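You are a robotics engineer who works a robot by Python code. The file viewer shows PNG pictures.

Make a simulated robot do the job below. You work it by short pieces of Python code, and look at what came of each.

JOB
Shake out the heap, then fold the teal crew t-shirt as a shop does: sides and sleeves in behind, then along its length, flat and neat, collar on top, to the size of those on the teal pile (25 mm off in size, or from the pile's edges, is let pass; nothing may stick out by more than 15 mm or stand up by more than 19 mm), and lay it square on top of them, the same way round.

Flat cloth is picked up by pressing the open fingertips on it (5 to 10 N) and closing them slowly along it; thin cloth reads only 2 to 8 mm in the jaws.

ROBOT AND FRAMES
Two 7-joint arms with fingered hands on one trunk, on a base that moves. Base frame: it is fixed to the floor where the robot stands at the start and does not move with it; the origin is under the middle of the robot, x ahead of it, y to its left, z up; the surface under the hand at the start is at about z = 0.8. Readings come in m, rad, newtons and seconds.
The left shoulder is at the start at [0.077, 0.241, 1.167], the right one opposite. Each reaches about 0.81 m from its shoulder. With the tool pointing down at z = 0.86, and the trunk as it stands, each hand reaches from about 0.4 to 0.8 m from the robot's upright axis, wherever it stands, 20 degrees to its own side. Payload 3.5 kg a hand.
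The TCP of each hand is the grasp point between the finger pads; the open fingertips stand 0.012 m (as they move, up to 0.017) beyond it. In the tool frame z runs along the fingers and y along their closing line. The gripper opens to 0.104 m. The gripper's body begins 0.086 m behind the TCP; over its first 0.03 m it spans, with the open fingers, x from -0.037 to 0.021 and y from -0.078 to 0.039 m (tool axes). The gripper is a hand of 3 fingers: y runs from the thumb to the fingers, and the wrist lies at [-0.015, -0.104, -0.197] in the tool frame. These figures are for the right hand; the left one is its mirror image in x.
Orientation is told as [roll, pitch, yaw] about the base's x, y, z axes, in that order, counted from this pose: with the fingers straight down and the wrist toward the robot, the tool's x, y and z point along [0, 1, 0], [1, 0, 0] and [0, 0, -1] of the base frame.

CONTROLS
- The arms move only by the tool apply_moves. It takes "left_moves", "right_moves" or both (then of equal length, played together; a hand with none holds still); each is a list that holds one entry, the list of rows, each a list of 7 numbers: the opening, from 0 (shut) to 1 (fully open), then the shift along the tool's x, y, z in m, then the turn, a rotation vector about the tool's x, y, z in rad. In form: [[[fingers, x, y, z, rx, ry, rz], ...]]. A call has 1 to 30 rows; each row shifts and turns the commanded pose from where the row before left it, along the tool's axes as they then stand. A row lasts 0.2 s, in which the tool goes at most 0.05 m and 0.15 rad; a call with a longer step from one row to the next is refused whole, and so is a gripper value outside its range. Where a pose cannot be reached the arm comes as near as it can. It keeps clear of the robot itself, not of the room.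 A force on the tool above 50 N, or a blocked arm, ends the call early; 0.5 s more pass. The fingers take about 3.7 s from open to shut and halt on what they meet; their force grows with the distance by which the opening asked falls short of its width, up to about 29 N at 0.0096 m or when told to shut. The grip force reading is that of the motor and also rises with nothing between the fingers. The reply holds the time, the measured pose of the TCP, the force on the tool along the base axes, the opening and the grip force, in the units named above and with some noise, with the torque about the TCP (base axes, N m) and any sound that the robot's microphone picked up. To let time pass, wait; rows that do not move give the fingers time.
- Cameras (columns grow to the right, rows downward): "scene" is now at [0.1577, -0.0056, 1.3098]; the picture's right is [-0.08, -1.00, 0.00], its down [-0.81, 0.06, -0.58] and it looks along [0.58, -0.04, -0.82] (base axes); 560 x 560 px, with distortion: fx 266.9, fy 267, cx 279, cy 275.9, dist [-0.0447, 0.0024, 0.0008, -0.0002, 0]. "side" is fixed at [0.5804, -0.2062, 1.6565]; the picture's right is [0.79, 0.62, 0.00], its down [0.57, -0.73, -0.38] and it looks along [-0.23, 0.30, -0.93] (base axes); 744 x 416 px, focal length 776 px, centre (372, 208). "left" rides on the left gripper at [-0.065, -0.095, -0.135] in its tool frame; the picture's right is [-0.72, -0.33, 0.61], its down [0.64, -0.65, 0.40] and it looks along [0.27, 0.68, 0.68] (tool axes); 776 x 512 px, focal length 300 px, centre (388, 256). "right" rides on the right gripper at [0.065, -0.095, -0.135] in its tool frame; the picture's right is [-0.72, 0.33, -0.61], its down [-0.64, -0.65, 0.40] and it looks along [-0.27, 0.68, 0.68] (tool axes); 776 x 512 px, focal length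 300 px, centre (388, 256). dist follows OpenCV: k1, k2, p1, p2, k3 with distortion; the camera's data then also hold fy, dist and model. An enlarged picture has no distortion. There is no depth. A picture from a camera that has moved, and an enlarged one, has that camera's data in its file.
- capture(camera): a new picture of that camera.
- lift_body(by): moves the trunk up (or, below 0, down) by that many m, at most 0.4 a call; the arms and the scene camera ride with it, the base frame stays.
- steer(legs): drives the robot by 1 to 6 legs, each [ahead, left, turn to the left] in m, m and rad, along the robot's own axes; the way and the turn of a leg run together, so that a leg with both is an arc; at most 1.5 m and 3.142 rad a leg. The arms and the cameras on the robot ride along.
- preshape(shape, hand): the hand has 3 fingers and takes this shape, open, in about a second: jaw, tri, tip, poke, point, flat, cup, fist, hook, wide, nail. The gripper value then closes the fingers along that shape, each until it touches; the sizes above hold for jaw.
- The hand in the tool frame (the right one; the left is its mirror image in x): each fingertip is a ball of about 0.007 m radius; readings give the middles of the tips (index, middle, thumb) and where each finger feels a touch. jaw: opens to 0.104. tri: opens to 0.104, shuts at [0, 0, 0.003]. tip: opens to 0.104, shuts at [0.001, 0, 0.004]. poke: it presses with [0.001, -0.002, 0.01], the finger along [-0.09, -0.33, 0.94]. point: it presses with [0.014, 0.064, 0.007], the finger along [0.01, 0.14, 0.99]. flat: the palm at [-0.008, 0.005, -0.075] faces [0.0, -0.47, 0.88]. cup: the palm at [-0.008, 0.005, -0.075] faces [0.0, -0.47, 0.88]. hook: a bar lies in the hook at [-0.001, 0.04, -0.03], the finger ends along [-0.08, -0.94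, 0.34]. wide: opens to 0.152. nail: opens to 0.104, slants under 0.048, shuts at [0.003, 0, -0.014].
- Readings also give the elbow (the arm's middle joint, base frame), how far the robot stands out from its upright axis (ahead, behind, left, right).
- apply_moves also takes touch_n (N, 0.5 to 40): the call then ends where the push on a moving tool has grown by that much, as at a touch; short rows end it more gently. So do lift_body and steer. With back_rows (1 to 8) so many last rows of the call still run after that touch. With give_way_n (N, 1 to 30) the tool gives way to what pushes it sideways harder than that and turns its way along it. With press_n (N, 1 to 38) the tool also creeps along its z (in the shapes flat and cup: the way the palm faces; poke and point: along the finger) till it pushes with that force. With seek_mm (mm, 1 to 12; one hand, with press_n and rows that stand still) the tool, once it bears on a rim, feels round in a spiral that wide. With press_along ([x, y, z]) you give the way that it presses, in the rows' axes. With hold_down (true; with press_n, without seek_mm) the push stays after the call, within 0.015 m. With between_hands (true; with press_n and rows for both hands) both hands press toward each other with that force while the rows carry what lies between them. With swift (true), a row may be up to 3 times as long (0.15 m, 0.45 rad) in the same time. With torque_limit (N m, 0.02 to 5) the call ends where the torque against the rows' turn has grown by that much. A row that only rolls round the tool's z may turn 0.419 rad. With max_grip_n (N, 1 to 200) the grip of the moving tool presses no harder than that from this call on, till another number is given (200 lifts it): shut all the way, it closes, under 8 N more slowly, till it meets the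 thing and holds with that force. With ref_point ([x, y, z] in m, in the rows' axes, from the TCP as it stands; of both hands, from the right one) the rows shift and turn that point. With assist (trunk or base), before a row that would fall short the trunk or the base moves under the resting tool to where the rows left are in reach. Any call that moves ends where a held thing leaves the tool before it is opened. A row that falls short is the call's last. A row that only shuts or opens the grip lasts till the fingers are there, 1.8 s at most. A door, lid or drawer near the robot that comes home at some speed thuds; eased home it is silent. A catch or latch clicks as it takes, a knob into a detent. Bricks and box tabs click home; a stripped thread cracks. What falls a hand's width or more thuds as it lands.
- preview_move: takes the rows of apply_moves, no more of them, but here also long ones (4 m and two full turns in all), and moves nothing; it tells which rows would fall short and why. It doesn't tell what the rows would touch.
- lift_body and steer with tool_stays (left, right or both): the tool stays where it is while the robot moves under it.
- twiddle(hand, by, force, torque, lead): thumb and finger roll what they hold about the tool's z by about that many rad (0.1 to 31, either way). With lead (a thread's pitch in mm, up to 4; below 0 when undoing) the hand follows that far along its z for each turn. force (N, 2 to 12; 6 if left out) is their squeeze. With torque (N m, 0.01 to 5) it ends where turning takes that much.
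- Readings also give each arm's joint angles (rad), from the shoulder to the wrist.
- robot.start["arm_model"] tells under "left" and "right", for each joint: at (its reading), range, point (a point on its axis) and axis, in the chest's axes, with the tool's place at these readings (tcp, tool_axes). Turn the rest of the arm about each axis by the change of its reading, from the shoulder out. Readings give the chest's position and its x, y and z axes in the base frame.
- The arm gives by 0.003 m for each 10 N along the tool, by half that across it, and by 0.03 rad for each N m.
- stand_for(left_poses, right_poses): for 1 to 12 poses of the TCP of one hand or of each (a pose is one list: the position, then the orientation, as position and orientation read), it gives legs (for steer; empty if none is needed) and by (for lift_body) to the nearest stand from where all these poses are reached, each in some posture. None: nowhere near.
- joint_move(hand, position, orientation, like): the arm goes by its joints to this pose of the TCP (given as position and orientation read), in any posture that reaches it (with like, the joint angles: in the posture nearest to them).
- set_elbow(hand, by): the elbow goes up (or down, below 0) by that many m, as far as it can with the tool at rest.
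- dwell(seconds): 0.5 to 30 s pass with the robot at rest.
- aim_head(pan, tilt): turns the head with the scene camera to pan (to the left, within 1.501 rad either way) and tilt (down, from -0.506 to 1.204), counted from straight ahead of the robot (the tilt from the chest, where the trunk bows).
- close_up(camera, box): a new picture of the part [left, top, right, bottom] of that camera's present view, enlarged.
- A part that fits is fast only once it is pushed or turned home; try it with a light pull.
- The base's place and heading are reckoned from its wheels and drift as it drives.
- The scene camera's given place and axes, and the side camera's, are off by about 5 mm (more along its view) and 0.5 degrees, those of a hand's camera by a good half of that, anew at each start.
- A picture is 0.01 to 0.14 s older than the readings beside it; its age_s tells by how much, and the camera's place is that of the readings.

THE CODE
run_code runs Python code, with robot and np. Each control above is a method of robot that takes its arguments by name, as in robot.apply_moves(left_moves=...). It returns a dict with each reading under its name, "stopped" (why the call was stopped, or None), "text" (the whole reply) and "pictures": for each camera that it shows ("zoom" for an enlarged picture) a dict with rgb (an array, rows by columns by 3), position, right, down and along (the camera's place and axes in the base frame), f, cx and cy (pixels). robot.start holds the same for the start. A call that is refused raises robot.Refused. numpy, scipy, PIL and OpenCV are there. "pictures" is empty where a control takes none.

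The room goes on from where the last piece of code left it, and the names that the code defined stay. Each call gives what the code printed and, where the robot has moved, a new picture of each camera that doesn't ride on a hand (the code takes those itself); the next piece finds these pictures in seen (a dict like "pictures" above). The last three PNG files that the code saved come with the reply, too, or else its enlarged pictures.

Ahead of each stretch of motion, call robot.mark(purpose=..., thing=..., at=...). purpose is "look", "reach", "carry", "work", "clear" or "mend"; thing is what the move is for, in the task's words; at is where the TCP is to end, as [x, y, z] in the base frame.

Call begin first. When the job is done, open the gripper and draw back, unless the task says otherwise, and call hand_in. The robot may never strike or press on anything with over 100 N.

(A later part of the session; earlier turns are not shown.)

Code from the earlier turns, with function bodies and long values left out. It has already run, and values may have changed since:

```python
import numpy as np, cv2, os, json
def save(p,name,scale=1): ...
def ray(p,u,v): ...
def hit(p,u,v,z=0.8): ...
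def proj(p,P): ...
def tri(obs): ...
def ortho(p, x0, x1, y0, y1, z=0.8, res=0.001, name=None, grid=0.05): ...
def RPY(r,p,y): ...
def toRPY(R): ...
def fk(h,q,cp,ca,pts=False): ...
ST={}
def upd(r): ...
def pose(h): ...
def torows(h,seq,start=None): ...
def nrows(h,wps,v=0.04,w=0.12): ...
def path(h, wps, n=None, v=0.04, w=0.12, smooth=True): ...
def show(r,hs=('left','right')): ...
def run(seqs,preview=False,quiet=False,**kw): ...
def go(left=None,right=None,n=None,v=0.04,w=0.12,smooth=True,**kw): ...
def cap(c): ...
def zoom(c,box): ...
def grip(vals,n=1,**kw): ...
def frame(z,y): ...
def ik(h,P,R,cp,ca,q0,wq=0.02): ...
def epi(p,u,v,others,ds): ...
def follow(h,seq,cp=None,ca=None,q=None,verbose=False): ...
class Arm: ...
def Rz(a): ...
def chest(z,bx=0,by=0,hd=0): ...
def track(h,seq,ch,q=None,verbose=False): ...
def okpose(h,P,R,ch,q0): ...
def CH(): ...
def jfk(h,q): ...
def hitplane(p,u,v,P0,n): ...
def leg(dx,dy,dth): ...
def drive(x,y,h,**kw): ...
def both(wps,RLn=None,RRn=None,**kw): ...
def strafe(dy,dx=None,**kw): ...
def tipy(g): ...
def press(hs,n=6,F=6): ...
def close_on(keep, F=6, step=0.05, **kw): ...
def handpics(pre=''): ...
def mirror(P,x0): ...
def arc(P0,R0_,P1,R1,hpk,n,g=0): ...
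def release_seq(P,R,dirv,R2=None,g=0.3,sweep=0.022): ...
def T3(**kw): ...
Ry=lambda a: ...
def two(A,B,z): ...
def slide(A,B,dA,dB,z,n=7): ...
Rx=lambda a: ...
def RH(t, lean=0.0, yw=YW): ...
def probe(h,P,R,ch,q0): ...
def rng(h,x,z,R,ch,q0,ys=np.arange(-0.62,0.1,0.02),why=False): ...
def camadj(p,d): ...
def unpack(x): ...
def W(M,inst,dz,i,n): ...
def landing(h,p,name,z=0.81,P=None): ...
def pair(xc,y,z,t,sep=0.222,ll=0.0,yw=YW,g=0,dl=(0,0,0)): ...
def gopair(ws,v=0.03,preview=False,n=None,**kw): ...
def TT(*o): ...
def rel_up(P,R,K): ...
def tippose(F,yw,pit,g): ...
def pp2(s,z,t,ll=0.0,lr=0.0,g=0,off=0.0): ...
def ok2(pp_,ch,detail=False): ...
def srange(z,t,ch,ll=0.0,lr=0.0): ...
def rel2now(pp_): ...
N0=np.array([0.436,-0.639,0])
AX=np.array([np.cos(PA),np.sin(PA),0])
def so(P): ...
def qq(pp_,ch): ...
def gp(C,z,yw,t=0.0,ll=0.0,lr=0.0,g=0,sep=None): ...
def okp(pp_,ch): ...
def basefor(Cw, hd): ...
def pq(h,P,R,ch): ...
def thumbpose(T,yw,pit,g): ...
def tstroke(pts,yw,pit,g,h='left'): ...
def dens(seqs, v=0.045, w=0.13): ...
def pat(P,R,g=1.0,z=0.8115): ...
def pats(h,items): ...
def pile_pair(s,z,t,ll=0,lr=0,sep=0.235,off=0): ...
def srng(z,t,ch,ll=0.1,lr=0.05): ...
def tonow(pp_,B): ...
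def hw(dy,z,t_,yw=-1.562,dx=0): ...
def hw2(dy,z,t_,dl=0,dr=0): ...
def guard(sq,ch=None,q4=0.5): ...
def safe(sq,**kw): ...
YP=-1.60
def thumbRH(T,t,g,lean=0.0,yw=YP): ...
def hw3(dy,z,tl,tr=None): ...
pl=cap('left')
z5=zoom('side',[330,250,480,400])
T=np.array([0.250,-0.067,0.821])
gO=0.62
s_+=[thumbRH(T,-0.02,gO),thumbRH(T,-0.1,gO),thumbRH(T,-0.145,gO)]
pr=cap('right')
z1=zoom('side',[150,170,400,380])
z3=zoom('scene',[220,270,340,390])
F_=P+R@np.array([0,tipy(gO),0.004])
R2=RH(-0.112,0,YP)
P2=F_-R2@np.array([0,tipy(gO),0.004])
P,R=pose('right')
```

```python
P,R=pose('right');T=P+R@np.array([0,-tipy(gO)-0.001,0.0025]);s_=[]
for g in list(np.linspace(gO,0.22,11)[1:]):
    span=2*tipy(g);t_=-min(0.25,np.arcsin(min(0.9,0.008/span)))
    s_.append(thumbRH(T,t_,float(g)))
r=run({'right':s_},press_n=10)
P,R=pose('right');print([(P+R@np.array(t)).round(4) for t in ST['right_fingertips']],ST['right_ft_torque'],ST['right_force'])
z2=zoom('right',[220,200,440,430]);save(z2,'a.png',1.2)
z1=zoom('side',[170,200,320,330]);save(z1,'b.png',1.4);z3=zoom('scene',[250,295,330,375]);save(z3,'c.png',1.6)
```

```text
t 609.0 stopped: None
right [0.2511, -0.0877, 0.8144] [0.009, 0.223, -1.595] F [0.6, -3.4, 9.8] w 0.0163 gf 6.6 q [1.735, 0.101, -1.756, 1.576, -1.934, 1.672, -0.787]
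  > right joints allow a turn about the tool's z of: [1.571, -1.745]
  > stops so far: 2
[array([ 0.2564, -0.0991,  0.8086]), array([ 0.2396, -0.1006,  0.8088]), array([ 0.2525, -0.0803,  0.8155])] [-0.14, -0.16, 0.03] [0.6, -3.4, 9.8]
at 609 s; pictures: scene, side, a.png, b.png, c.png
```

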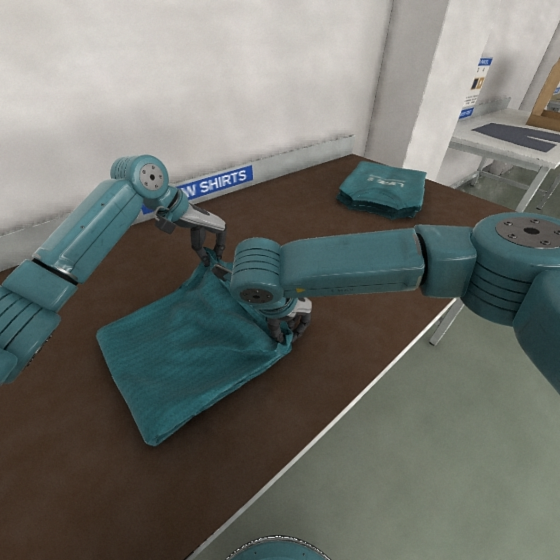

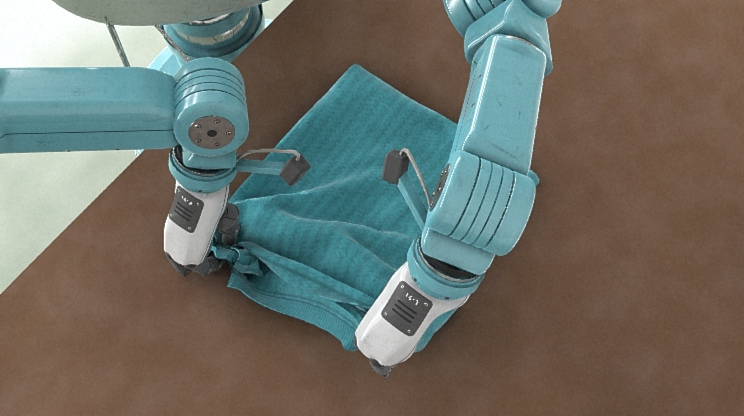

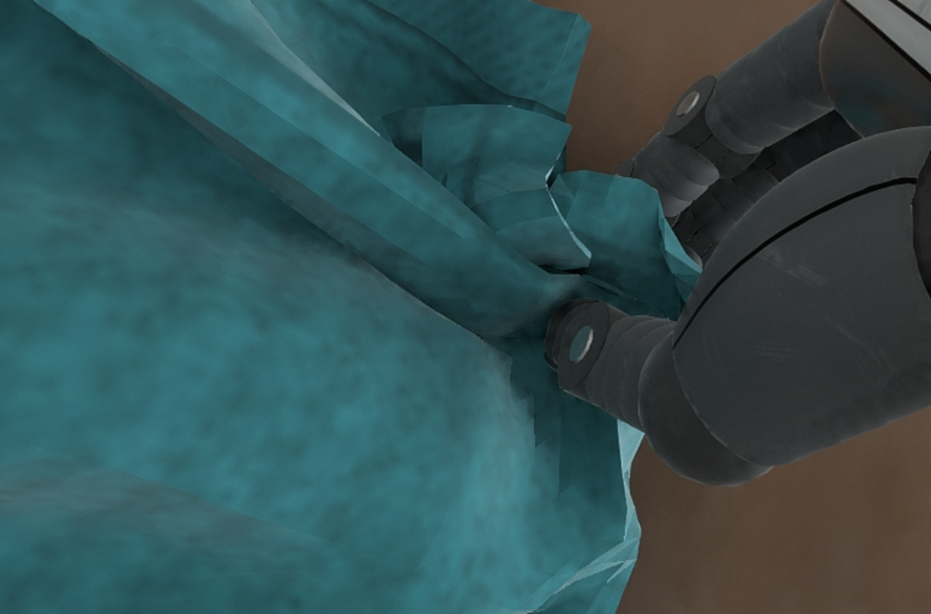

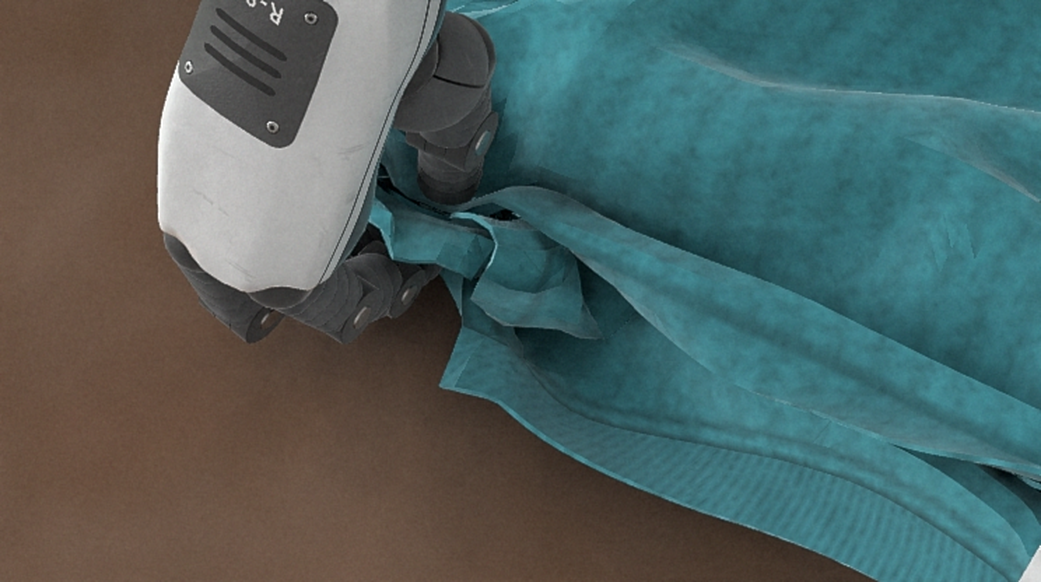

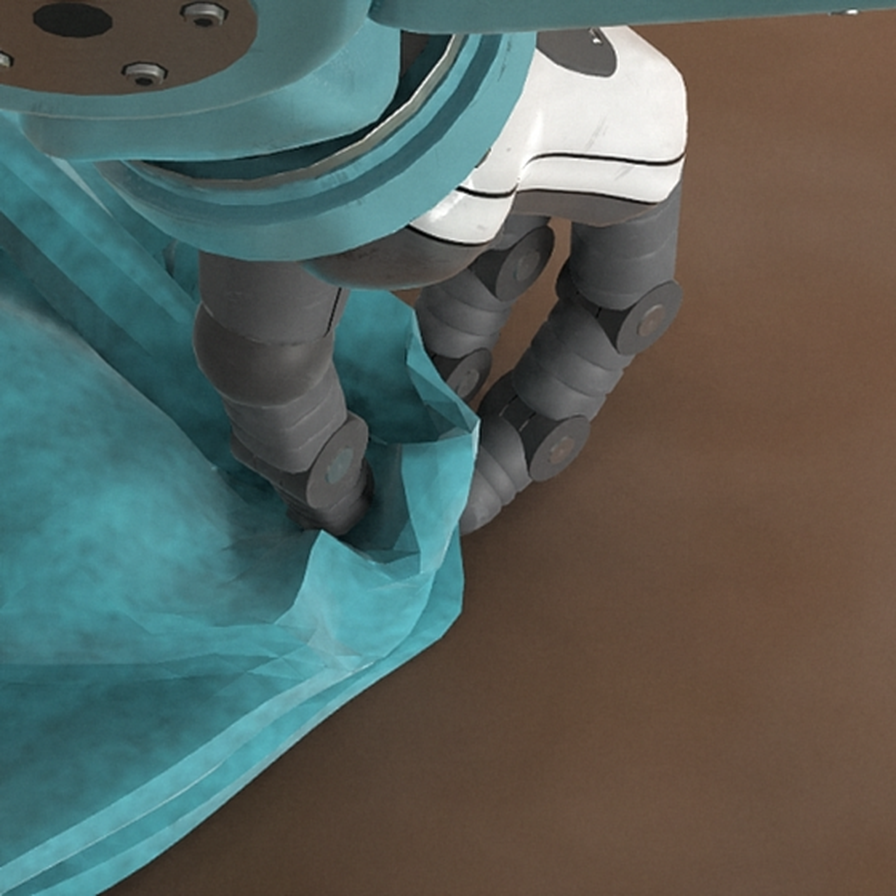

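```python
P,R=pose('right');R_=RH(-0.2,0,YP)
r=run({'right':[(P+[0,0.0015*k,0],R,g) for k,g in ((1,0.15),(2,0.1),(3,0.05),(3,0),(3,0),(3,0))]},press_n=9)
P,R=pose('right')
robot.mark(purpose='carry',thing='folded teal t-shirt to the teal pile',at=[0.46,-0.70,0.875])
r=safe({'right':path('right',[(P+[0,0,0.02],RH(-0.2,0,YP),0),(np.array([0.248,-0.076,0.882]),RH(-0.11,0,YP),0)],5)})
z2=zoom('right',[220,200,440,430]);save(z2,'a.png',1.2)
z1=zoom('side',[150,170,450,400]);save(z1,'b.png',1.5);z3=zoom('scene',[230,270,340,380]);save(z3,'c.png',1.6)
```

```text
t 610.8 stopped: None
right [0.2511, -0.0834, 0.8149] [0.007, 0.223, -1.595] F [0.7, -2.5, 9.2] w 0.0085 gf 28.5 q [1.735, 0.093, -1.754, 1.578, -1.93, 1.677, -0.78]
  > left_mean force: [-0.64, 0.69, -0.03]
  > right_mean force: [0.18, -3.28, 8.62]
  > right joints allow a turn about the tool's z of: [1.571, -1.745]
  > stops so far: 2
right rows 5 err 0.0002 min q4 1.58 margin 0.36
t 612.3 stopped: None
right [0.2471, -0.0735, 0.8771] [-0.005, 0.119, -1.599] F [-0.6, 0.0, -1.3] w 0.0052 gf 29.1 q [1.906, 0.028, -1.758, 1.623, -1.805, 1.787, -0.721]
  > right joints allow a turn about the tool's z of: [4.363, -1.92]
  > stops so far: 2
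at 613 s; pictures: scene, side, a.png, b.png, c.png
```

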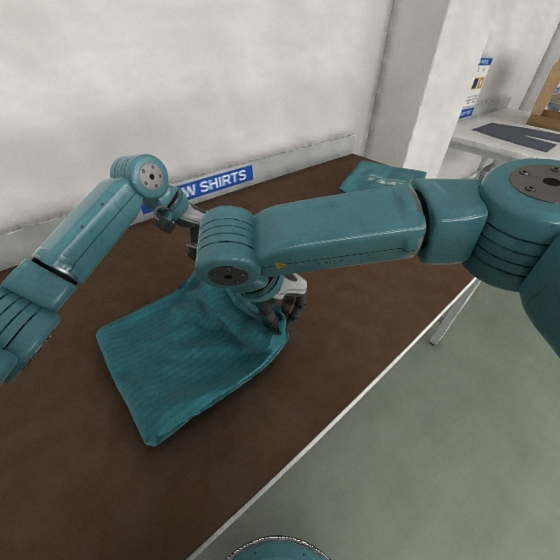

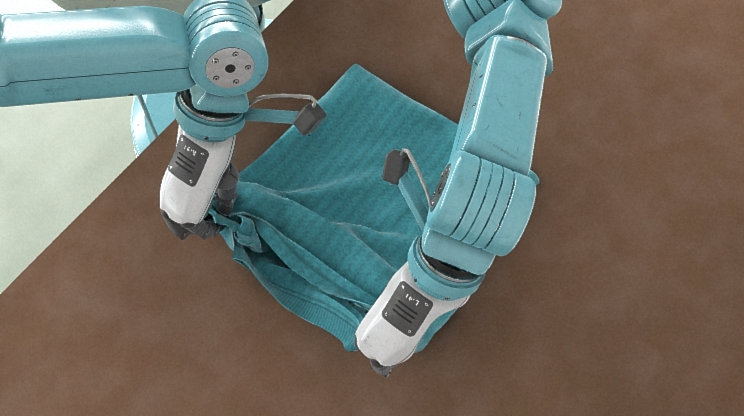

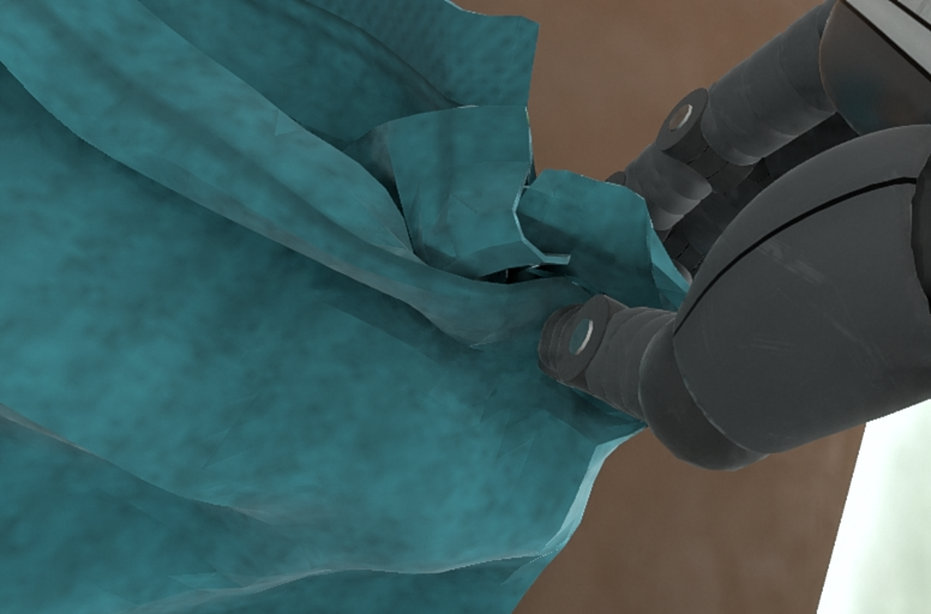

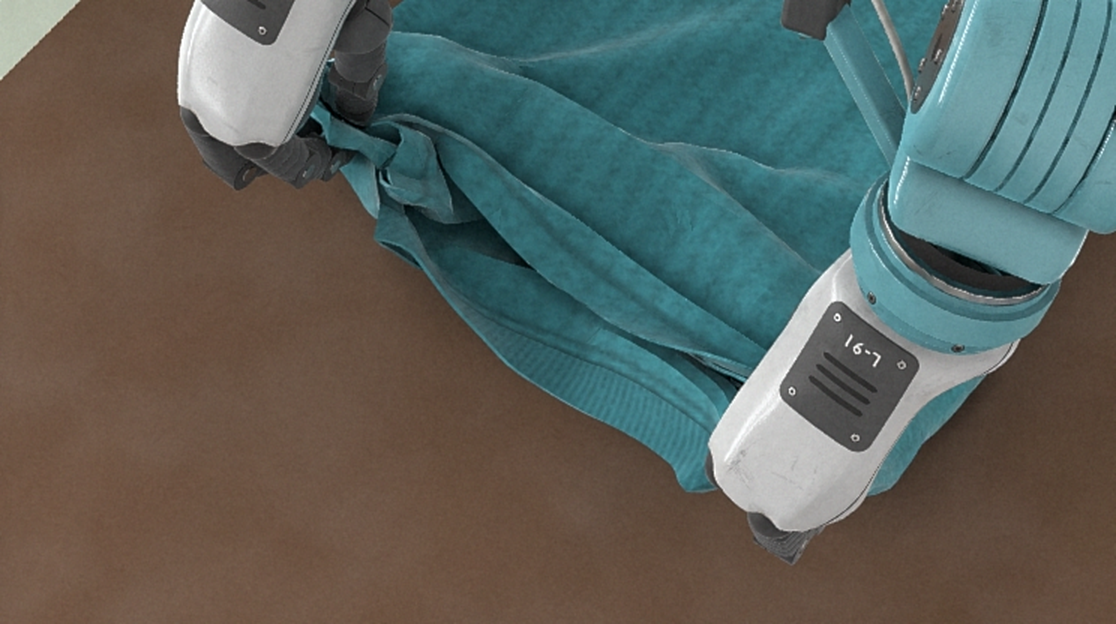

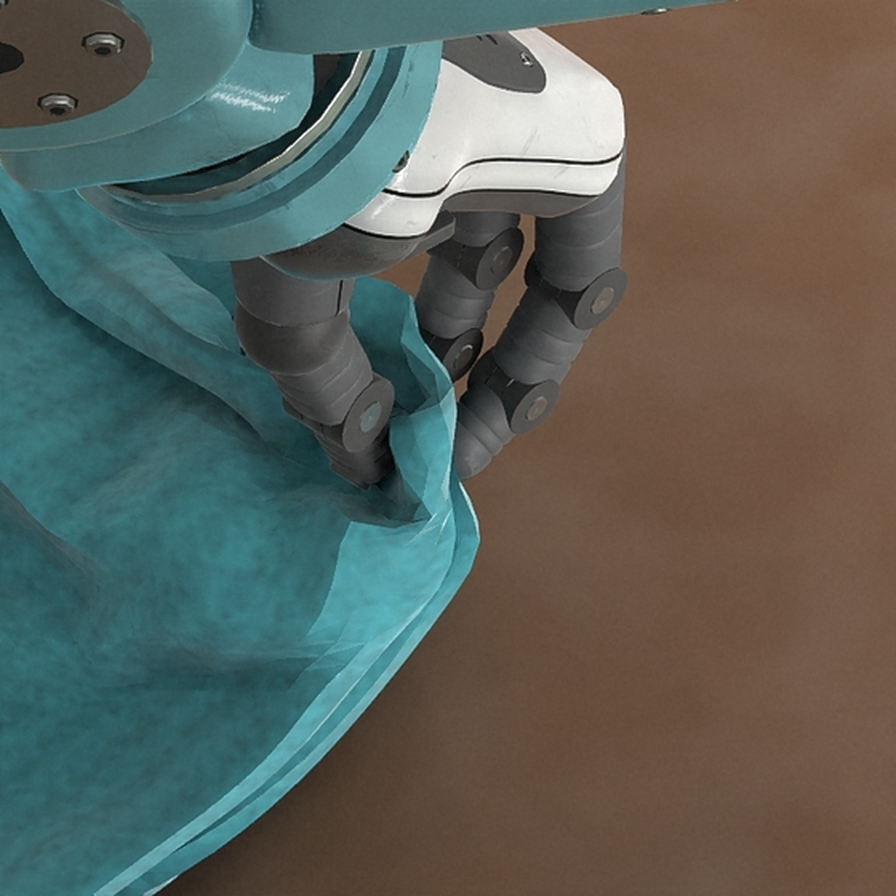

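```python
r=upd(robot.lift_body(by=0.10));show(r);print(CH()[0])
z2=zoom('right',[100,150,440,480]);save(z2,'a.png',1.2)
z1=zoom('side',[130,120,480,400]);save(z1,'b.png',1.5);z3=zoom('scene',[120,220,360,460]);save(z3,'c.png',1.6)
```

```text
t 614.5 stopped: None
left [0.4757, -0.0759, 0.9798] [-0.004, 0.106, -1.599] F [-0.9, 0.3, -0.2] w 0.0 gf 28.7 q [1.309, 0.192, -0.532, 0.853, 0.89, -1.452, -0.552]
right [0.2482, -0.0744, 0.9757] [-0.002, 0.115, -1.599] F [-0.2, 0.6, -1.1] w 0.0044 gf 29.3 q [1.834, 0.002, -1.815, 1.487, -1.798, 1.705, -0.822]
  > stops so far: 2
[-0.0804  0.2265  1.2102]
at 615 s; pictures: scene, side, a.png, b.png, c.png
```

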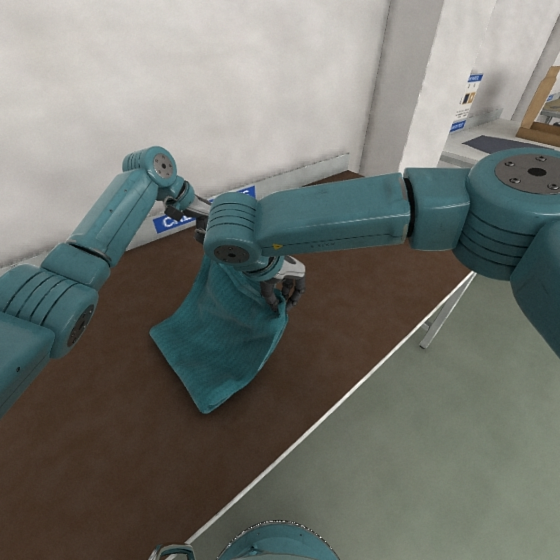

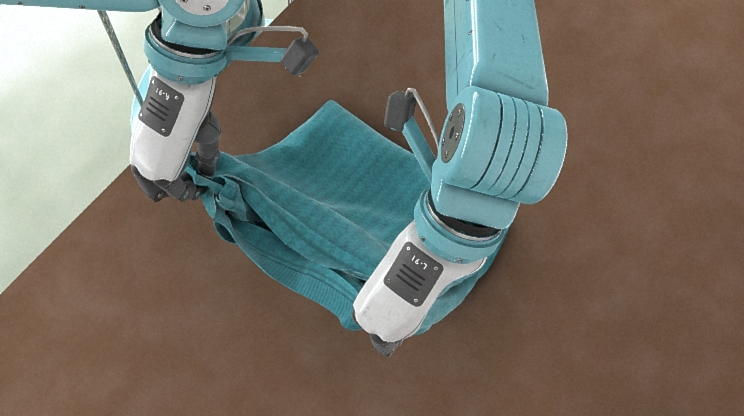

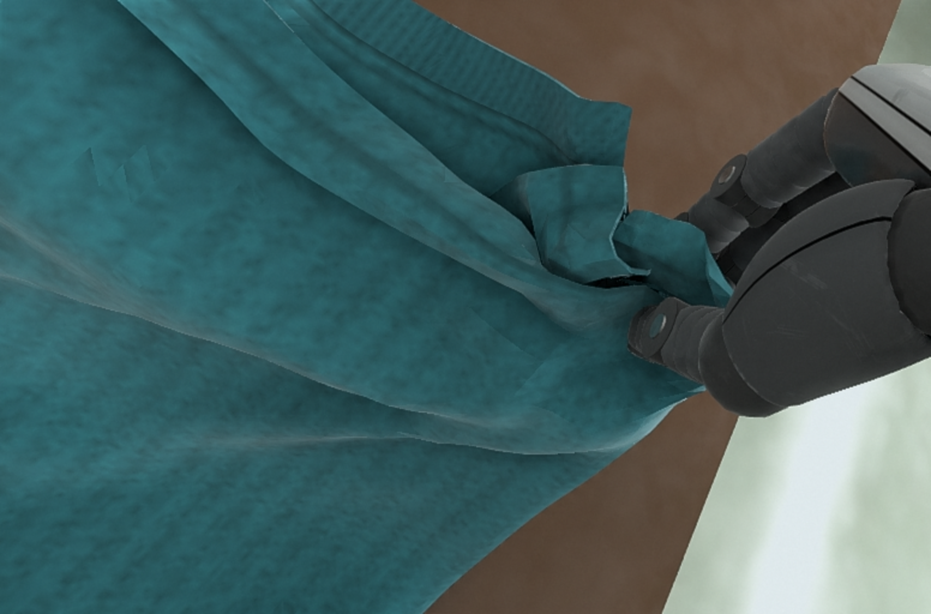

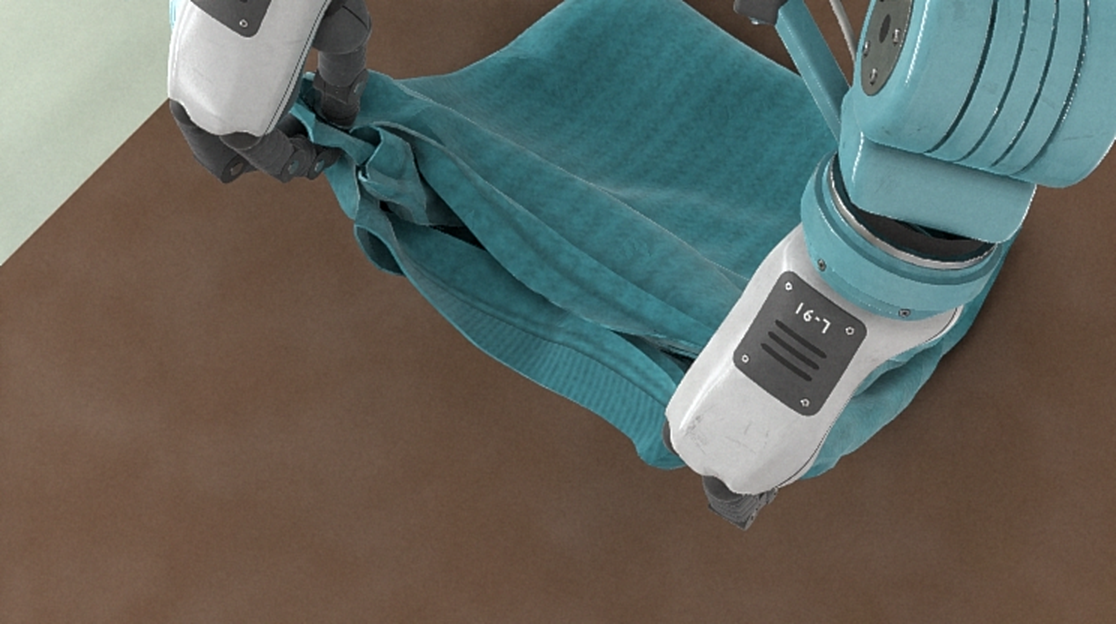

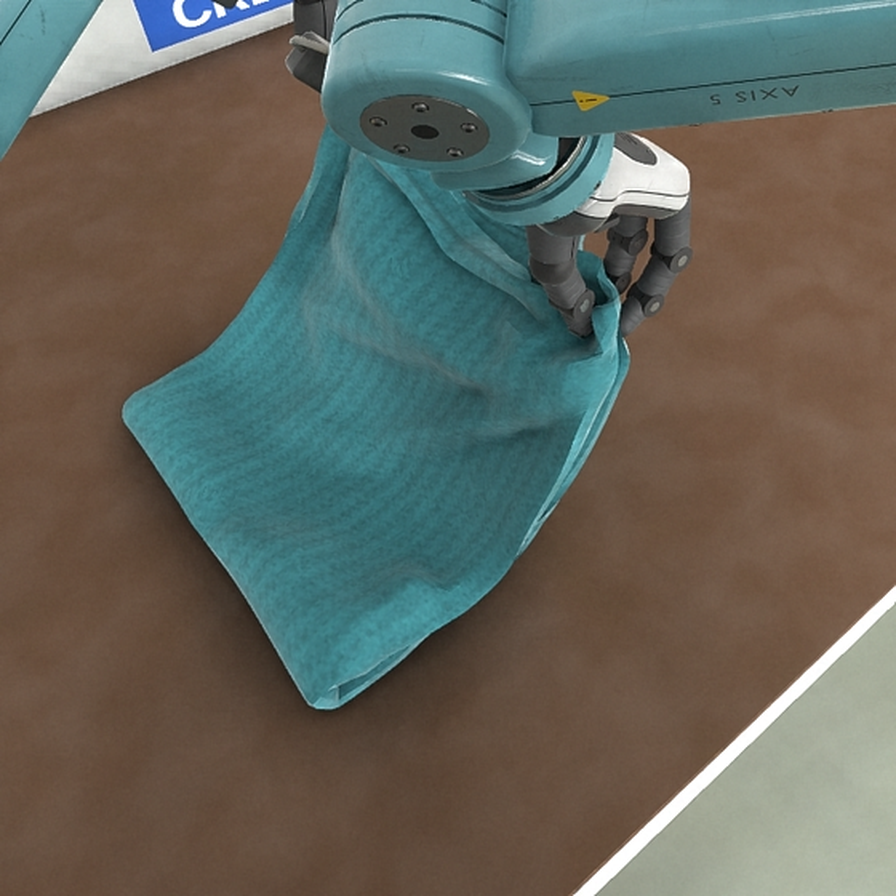

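```python
import inspect
ps=cap('scene');pd=cap('side');pl=cap('left');pr=cap('right')
save(ps,'a.png',1.6);save(pd,'b.png',1.4)
save(np.vstack([pl['rgb'],pr['rgb']]),'c.png')
```

```text
at 615 s; pictures: a.png, b.png, c.png
```

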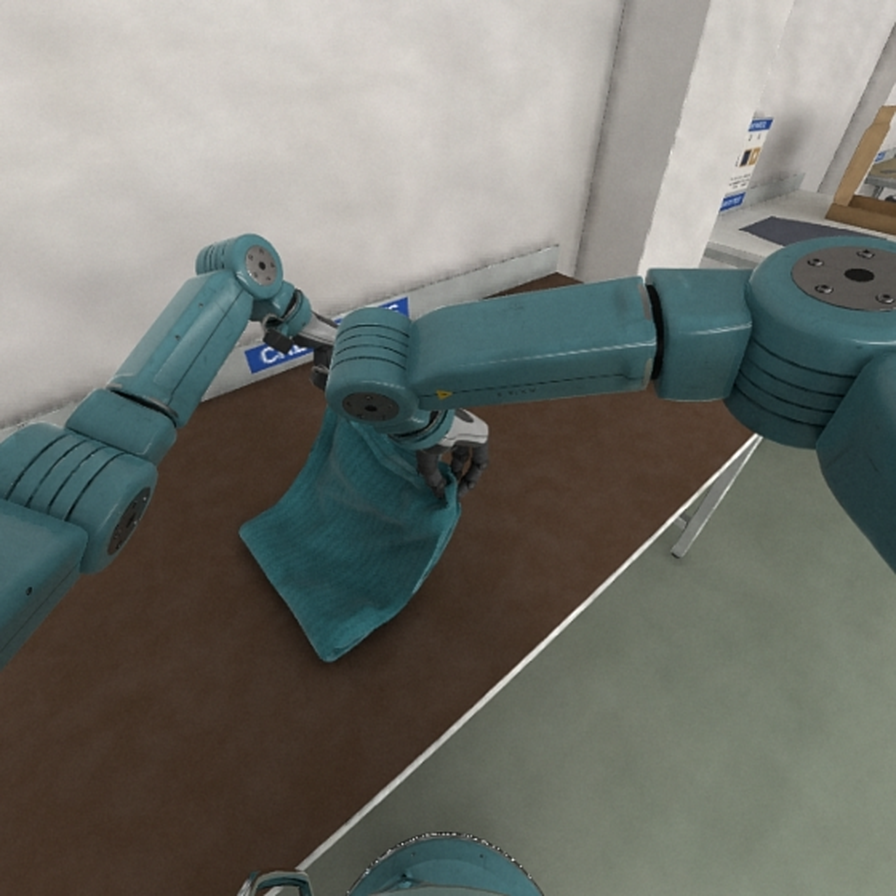

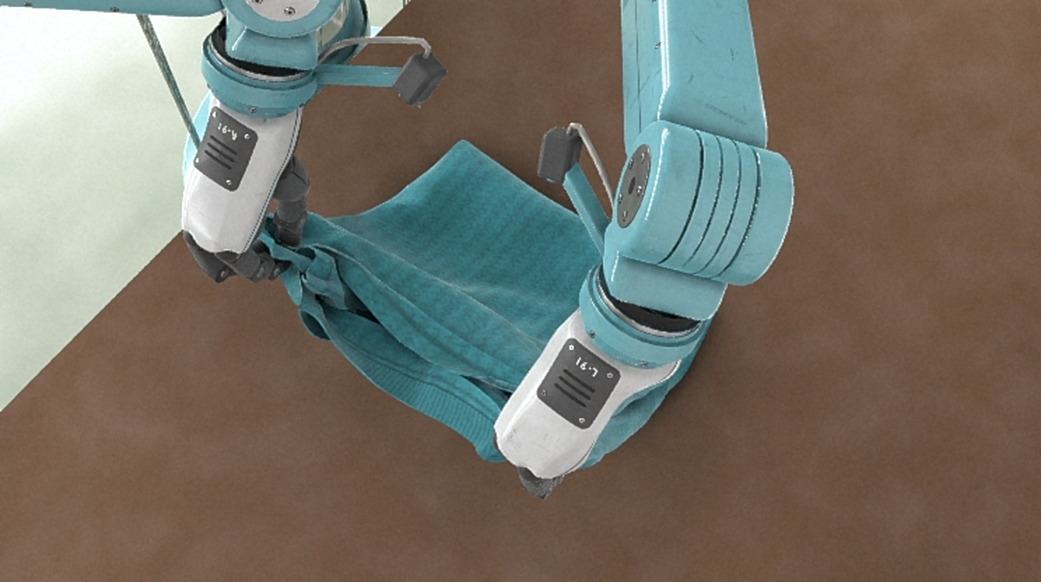

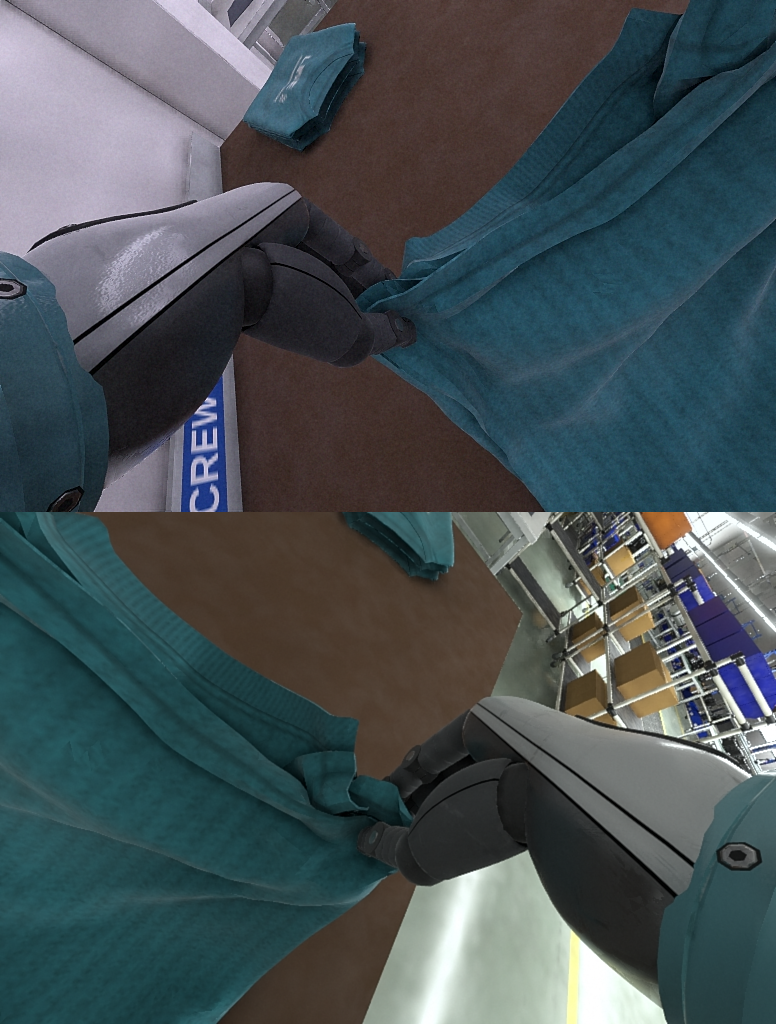

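```python
PL,RL=pose('left');PR,RR_=pose('right')
C0=(PL+PR)/2;SEP=float(np.linalg.norm((PL-PR)[:2]));print(C0,SEP,YP)
x0,y0,h0=ST['robot x, y, heading']
def rf2w(xy):
    x0,y0,h0=ST['robot x, y, heading'];return np.array([x0,y0,0])+Rz(h0)@np.array([xy[0],xy[1],0])
BF=(-0.048,-0.72,-0.608)
for s_ in (0.33,0.36,0.39):
    Cw=N0+AX*s_; rel=Rz(-BF[2])@(Cw-np.array([BF[0],BF[1],0]));print(s_,rel)
C1=rf2w((0.66,0.12))
ws=[gp(C0+[0,0.01,0],1.06,YP,0.0,0,0,0,SEP+0.002),gp(C0+[0.01,0.0,0],1.14,YP,0.15,0.03,0,0,SEP+0.004),gp(C1,1.19,h0-0.575,0.35,0.08,0.03,0,SEP+0.004)]
L=[w[0] for w in ws];R_=[w[1] for w in ws]
n=int(np.ceil(max(nrows('left',L,0.025,0.08),nrows('right',R_,0.025,0.08))))
sq={'left':path('left',L,n,0.025,0.08),'right':path('right',R_,n,0.025,0.08)}
print(n,guard(sq))
print([round(float(np.linalg.norm(a[0]-b[0])),4) for a,b in zip(sq['left'],sq['right'])])
run(sq,preview=True)
```

```text
[ 0.3619 -0.0751  0.9778] 0.22750494500120214 -1.6
0.33 [0.6279 0.1635 0.    ]
0.36 [0.6531 0.1472 0.    ]
0.39 [0.6783 0.1309 0.    ]
left rows 12 err 0.0001 min q4 0.92 margin 0.51
right rows 12 err 0.0003 min q4 1.12 margin 0.2
12 True
[0.2281, 0.2286, 0.2293, 0.23, 0.2305, 0.231, 0.2311, 0.2305, 0.2297, 0.2296, 0.2302, 0.2315]
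preview 12 rows: every row is in reach
left fingertips at the last pose, as now bent (base frame): [[0.557, -0.086, 1.189], [0.574, -0.079, 1.189], [0.559, -0.068, 1.185]]
right fingertips at the last pose, as now bent (base frame): [[0.345, -0.14, 1.191], [0.328, -0.146, 1.19], [0.336, -0.126, 1.187]]
at 615 s; pictures: scene, side
```

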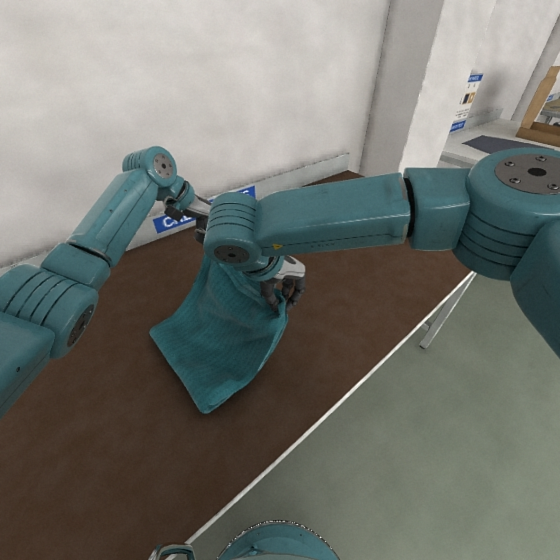

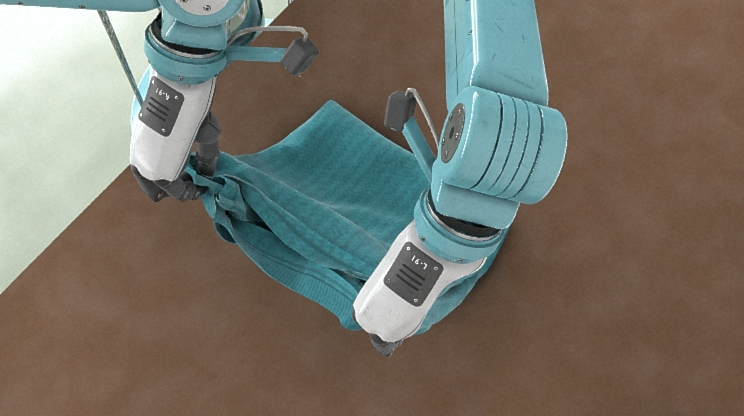

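```python
ws=[gp(C0+[0,0.015,0],1.06,YP,-0.05,0,0,0,SEP+0.002),gp(C0+[0.005,0.01,0],1.14,YP,0.08,0.03,0,0,SEP+0.004),gp(C1,1.19,h0-0.575,0.3,0.08,0.03,0,SEP+0.004)]
L=[w[0] for w in ws];R_=[w[1] for w in ws]
n=17
sq={'left':path('left',L,n,0.025,0.08),'right':path('right',R_,n,0.025,0.08)}
robot.mark(purpose='carry',thing='folded teal t-shirt',at=[float(v) for v in L[-1][0]])
r=safe(sq)
ps=cap('scene');pd=cap('side');pl=cap('left');pr=cap('right')
save(np.vstack([pl['rgb'],pr['rgb']]),'c.png')
```

```text
left rows 17 err 0.0001 min q4 0.89 margin 0.49
right rows 17 err 0.0003 min q4 1.09 margin 0.21
t 618.7 stopped: None
left [0.5611, -0.0765, 1.1917] [0.08, -0.298, -1.326] F [-0.5, 0.4, -0.7] w 0.0 gf 29.3 q [1.555, 0.283, -0.37, 0.904, 0.84, -1.349, -0.387]
right [0.3369, -0.133, 1.1911] [0.023, -0.299, -1.326] F [0.2, 0.2, -1.2] w 0.0033 gf 29.0 q [2.119, -0.168, -1.693, 1.068, -2.054, 1.759, -1.456]
  > left joints allow a turn about the tool's z of: [0.349, -1.222]
  > right joints allow a turn about the tool's z of: [0.349, -1.396]
  > stops so far: 2
at 619 s; pictures: scene, side, c.png
```

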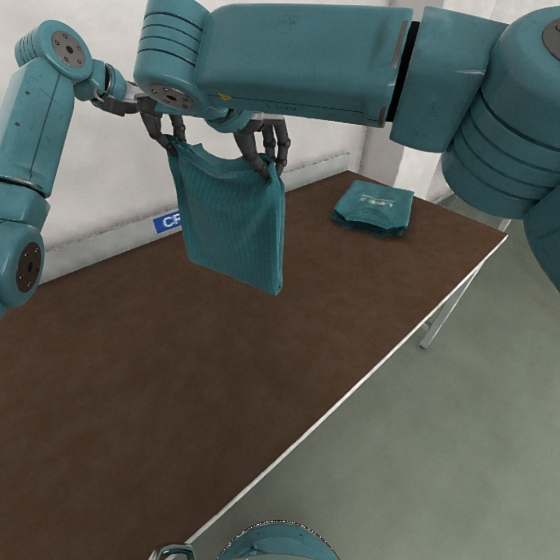

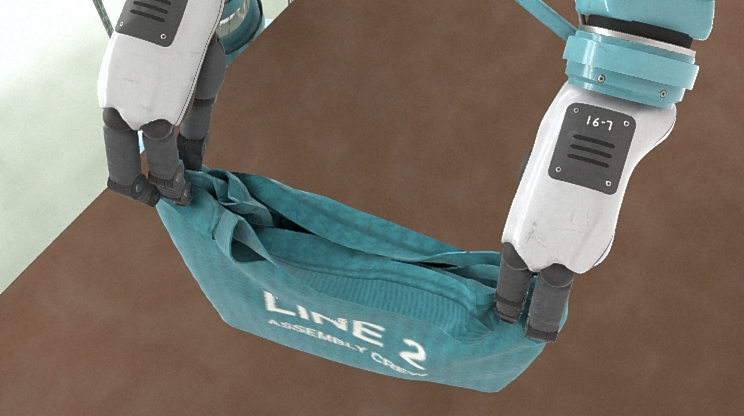

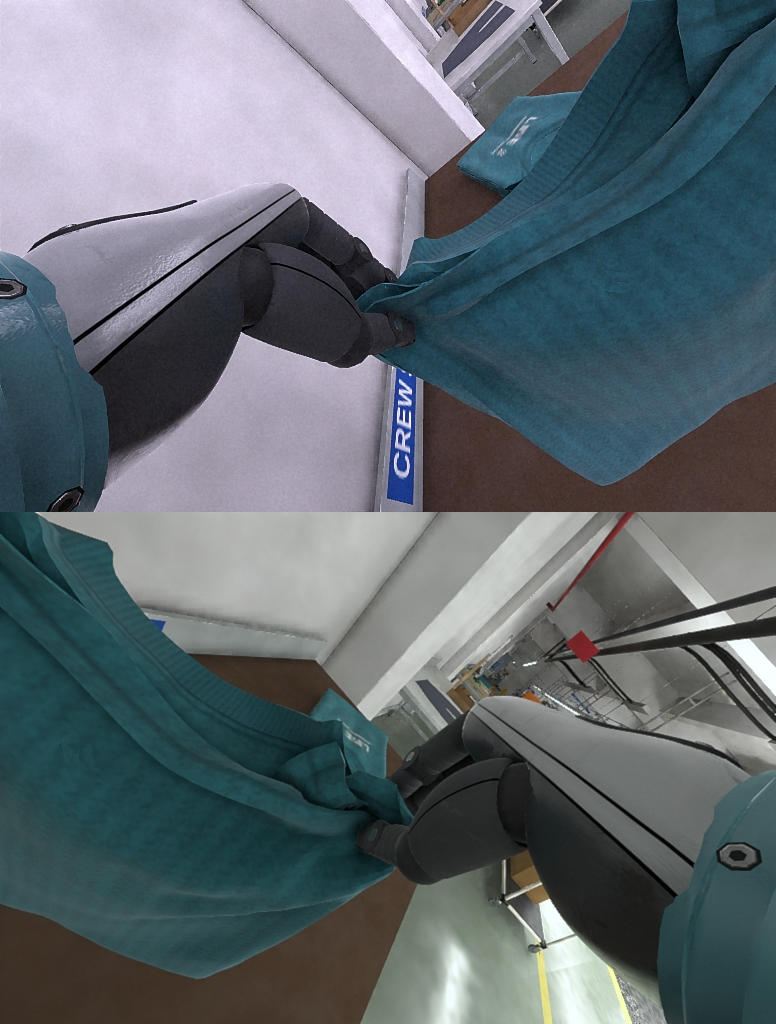

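```python
zs=zoom('scene',[140,110,340,310]);save(zs,'a.png');print(zs['rgb'].shape)
zd=zoom('side',[120,120,620,416]);save(zd,'b.png');print(zd['rgb'].shape)
print('far',TT((ps,1,188,259),(pd,1,500,392),(pl,1,603,485)))
print('near',TT((ps,1,279,294),(pd,1,228,325),(pr,1,200,466)))
```

```text
(560, 560, 3)
(416, 744, 3)
far (array([ 0.594 , -0.045 ,  0.8952]), array([0.0043, 0.0129, 0.0108]))
near (array([ 0.3356, -0.1499,  0.8729]), array([0.0088, 0.0116, 0.0132]))
at 620 s; pictures: a.png, b.png
```

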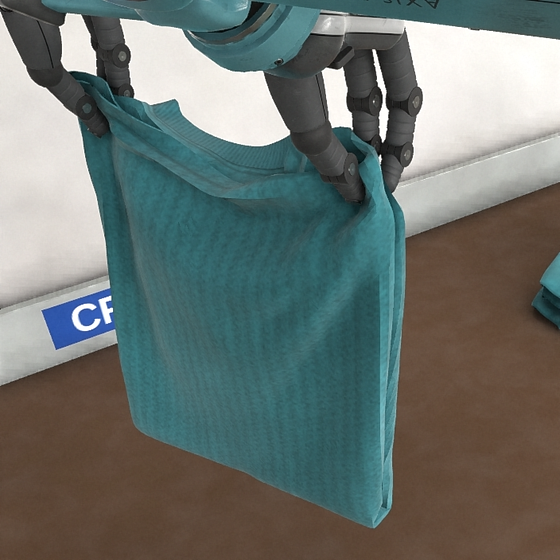

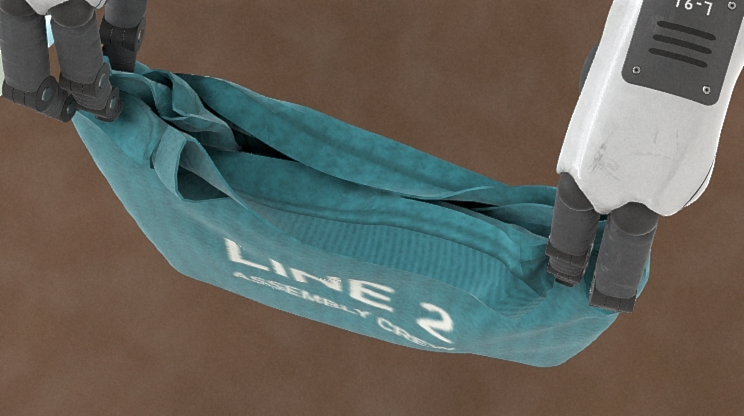

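```python
zl=zoom('left',[540,400,680,512]);zr=zoom('right',[130,400,270,512]);save(np.vstack([zl['rgb'],zr['rgb']]),'c.png');print(zl['rgb'].shape)
print('far',TT((zs,1,136,429),(pl,1,603,485)))
print('near',TT((zs,1,374,528),(pr,1,200,466)))
print(ST['stands out'],ST['robot x, y, heading'],ST['chest position'])
```

```text
(512, 776, 3)
far (array([ 0.5837, -0.0426,  0.8957]), array([0.0045, 0.0045]))
near (array([ 0.327 , -0.1337,  0.8875]), array([0.0034, 0.0034]))
[0.76, 0.24, 0.38, 0.3] [-0.116, 0.258, -0.75] [-0.081, 0.2268, 1.2104]
at 620 s; pictures: c.png
```

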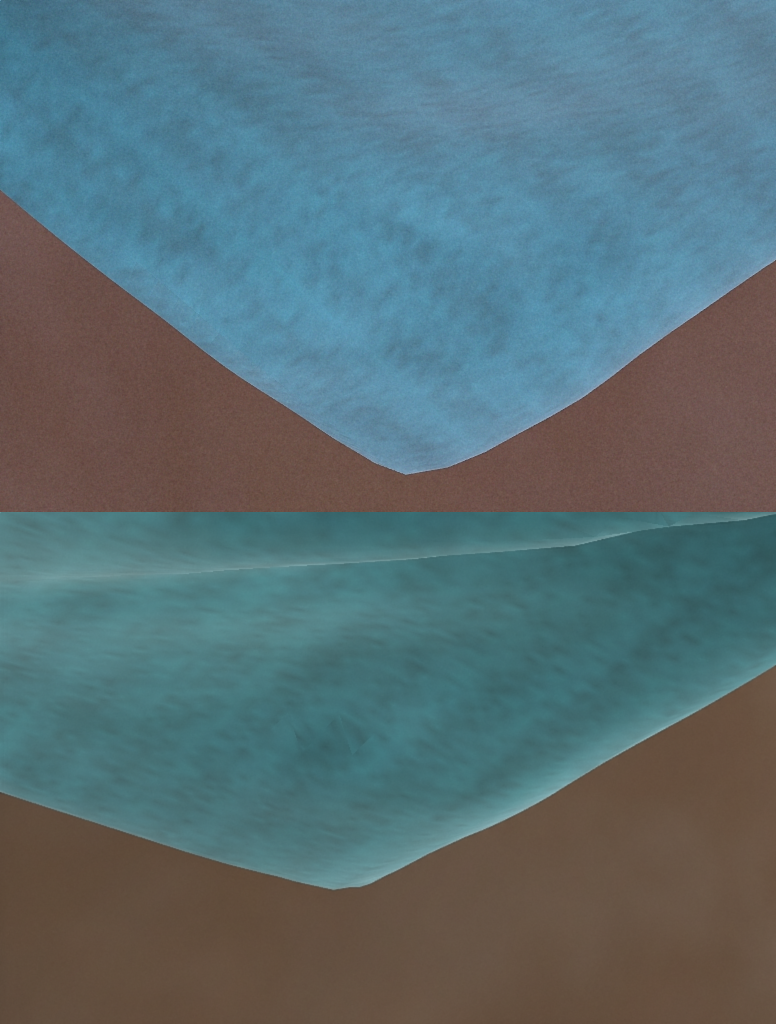

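```python
zp=zoom('scene',[315,150,435,270]);save(zp,'a.png',1.5)
ortho(zp,0.25,0.85,-1.15,-0.5,0.85,0.001,'b.png')
print(hit(ps,349,171,0.8),hit(ps,40,285,0.8),hit(ps,507,236,0.8))
```

```text
[ 0.8049 -1.1125  0.8   ] [0.9209 0.3168 0.8   ] [ 0.0135 -1.0628  0.8   ]
at 620 s; pictures: a.png, b.png
```

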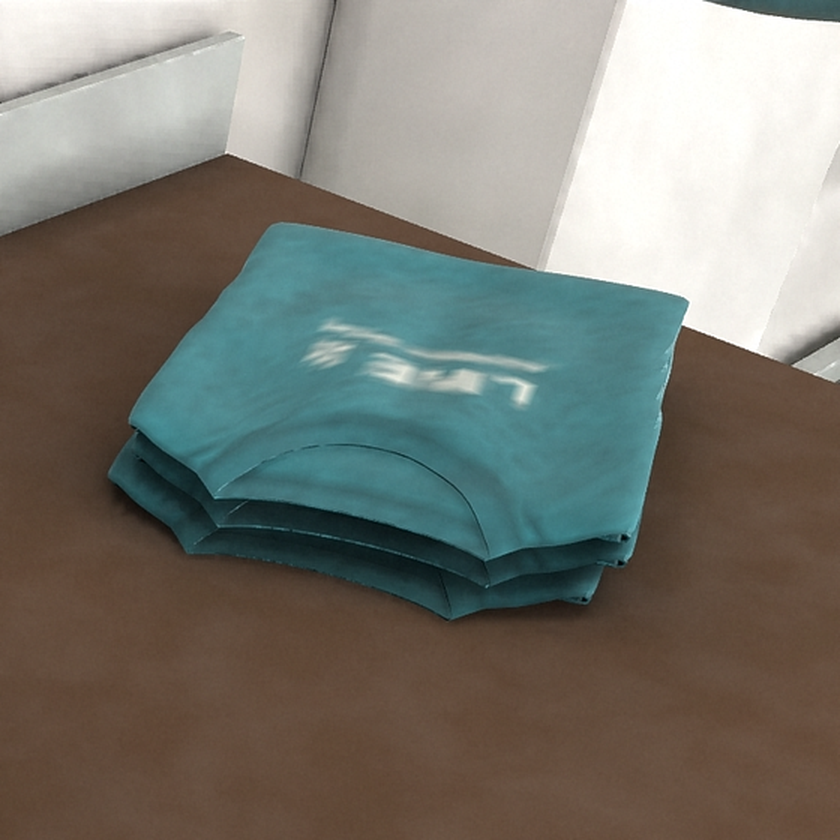

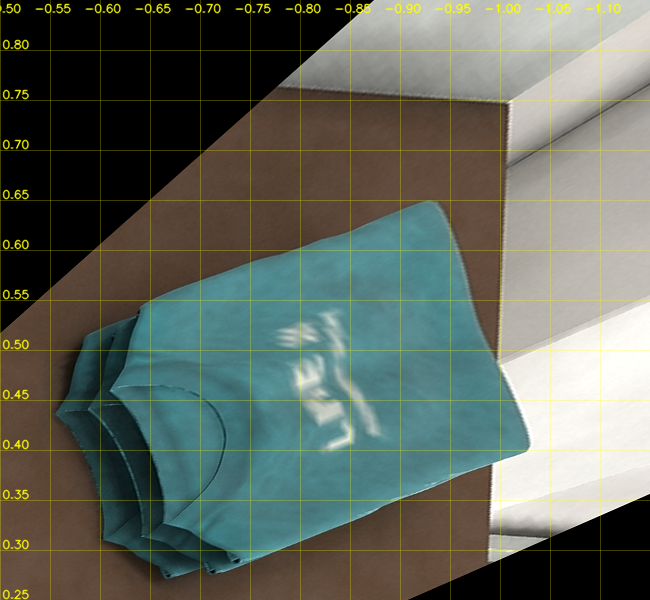

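```python
a=hit(zp,217/1.5,499/1.5,0.845);b=hit(zp,490/1.5,561/1.5,0.845)
c=hit(zp,275/1.5,223/1.5,0.855);d=hit(zp,689/1.5,299/1.5,0.855)
e=hit(zp,131/1.5,421/1.5,0.848);f=hit(zp,628/1.5,533/1.5,0.848)
print(a,b,c,d,e,f)
N1=(a+b)/2;F1=(c+d)/2;S1=(e+f)/2;PA1=np.arctan2(*(F1-S1)[1::-1]);print(N1,F1,PA1,np.linalg.norm((F1-N1)[:2]))
N0=np.array([N1[0],N1[1],0]);PA=-1.205;AX=np.array([np.cos(PA),np.sin(PA),0]);W_=np.array([-np.sin(PA),np.cos(PA),0])
B=basefor(N0+AX*0.355,PA+0.575);print(B)
robot.mark(purpose='carry',thing='folded teal t-shirt to the teal pile',at=[float(v) for v in N0+AX*0.355+W_*0.115+[0,0,1.19]])
r=drive(*B)
ps=cap('scene');pl=cap('left');pr=cap('right')
save(np.vstack([pl['rgb'],pr['rgb']]),'c.png')
```

```text
[ 0.4623 -0.6173  0.845 ] [ 0.3283 -0.6723  0.845 ] [ 0.643  -0.9212  0.855 ] [ 0.3964 -1.0182  0.855 ] [ 0.5454 -0.6458  0.848 ] [ 0.291  -0.7455  0.848 ]
[ 0.3953 -0.6448  0.845 ] [ 0.5197 -0.9697  0.855 ] -1.2162096715168826 0.3478976305077803
(np.float64(-0.08208293759897711), np.float64(-0.6837980039025657), -0.6300000000000001)
t 625.2 stopped: None
left [0.6211, -0.9309, 1.1919] [0.082, -0.3, -1.229] F [-0.2, 0.5, -0.2] w 0.0 gf 28.6 q [1.553, 0.283, -0.37, 0.908, 0.84, -1.349, -0.386]
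right [0.4034, -1.009, 1.1913] [0.024, -0.302, -1.229] F [0.4, 0.3, -1.5] w 0.0019 gf 28.6 q [2.119, -0.166, -1.695, 1.072, -2.054, 1.759, -1.45]
  > stops so far: 2
base [-0.0808, -0.6665, -0.643] [0.76, 0.24, 0.38, 0.3]
at 625 s; pictures: scene, side, c.png
```

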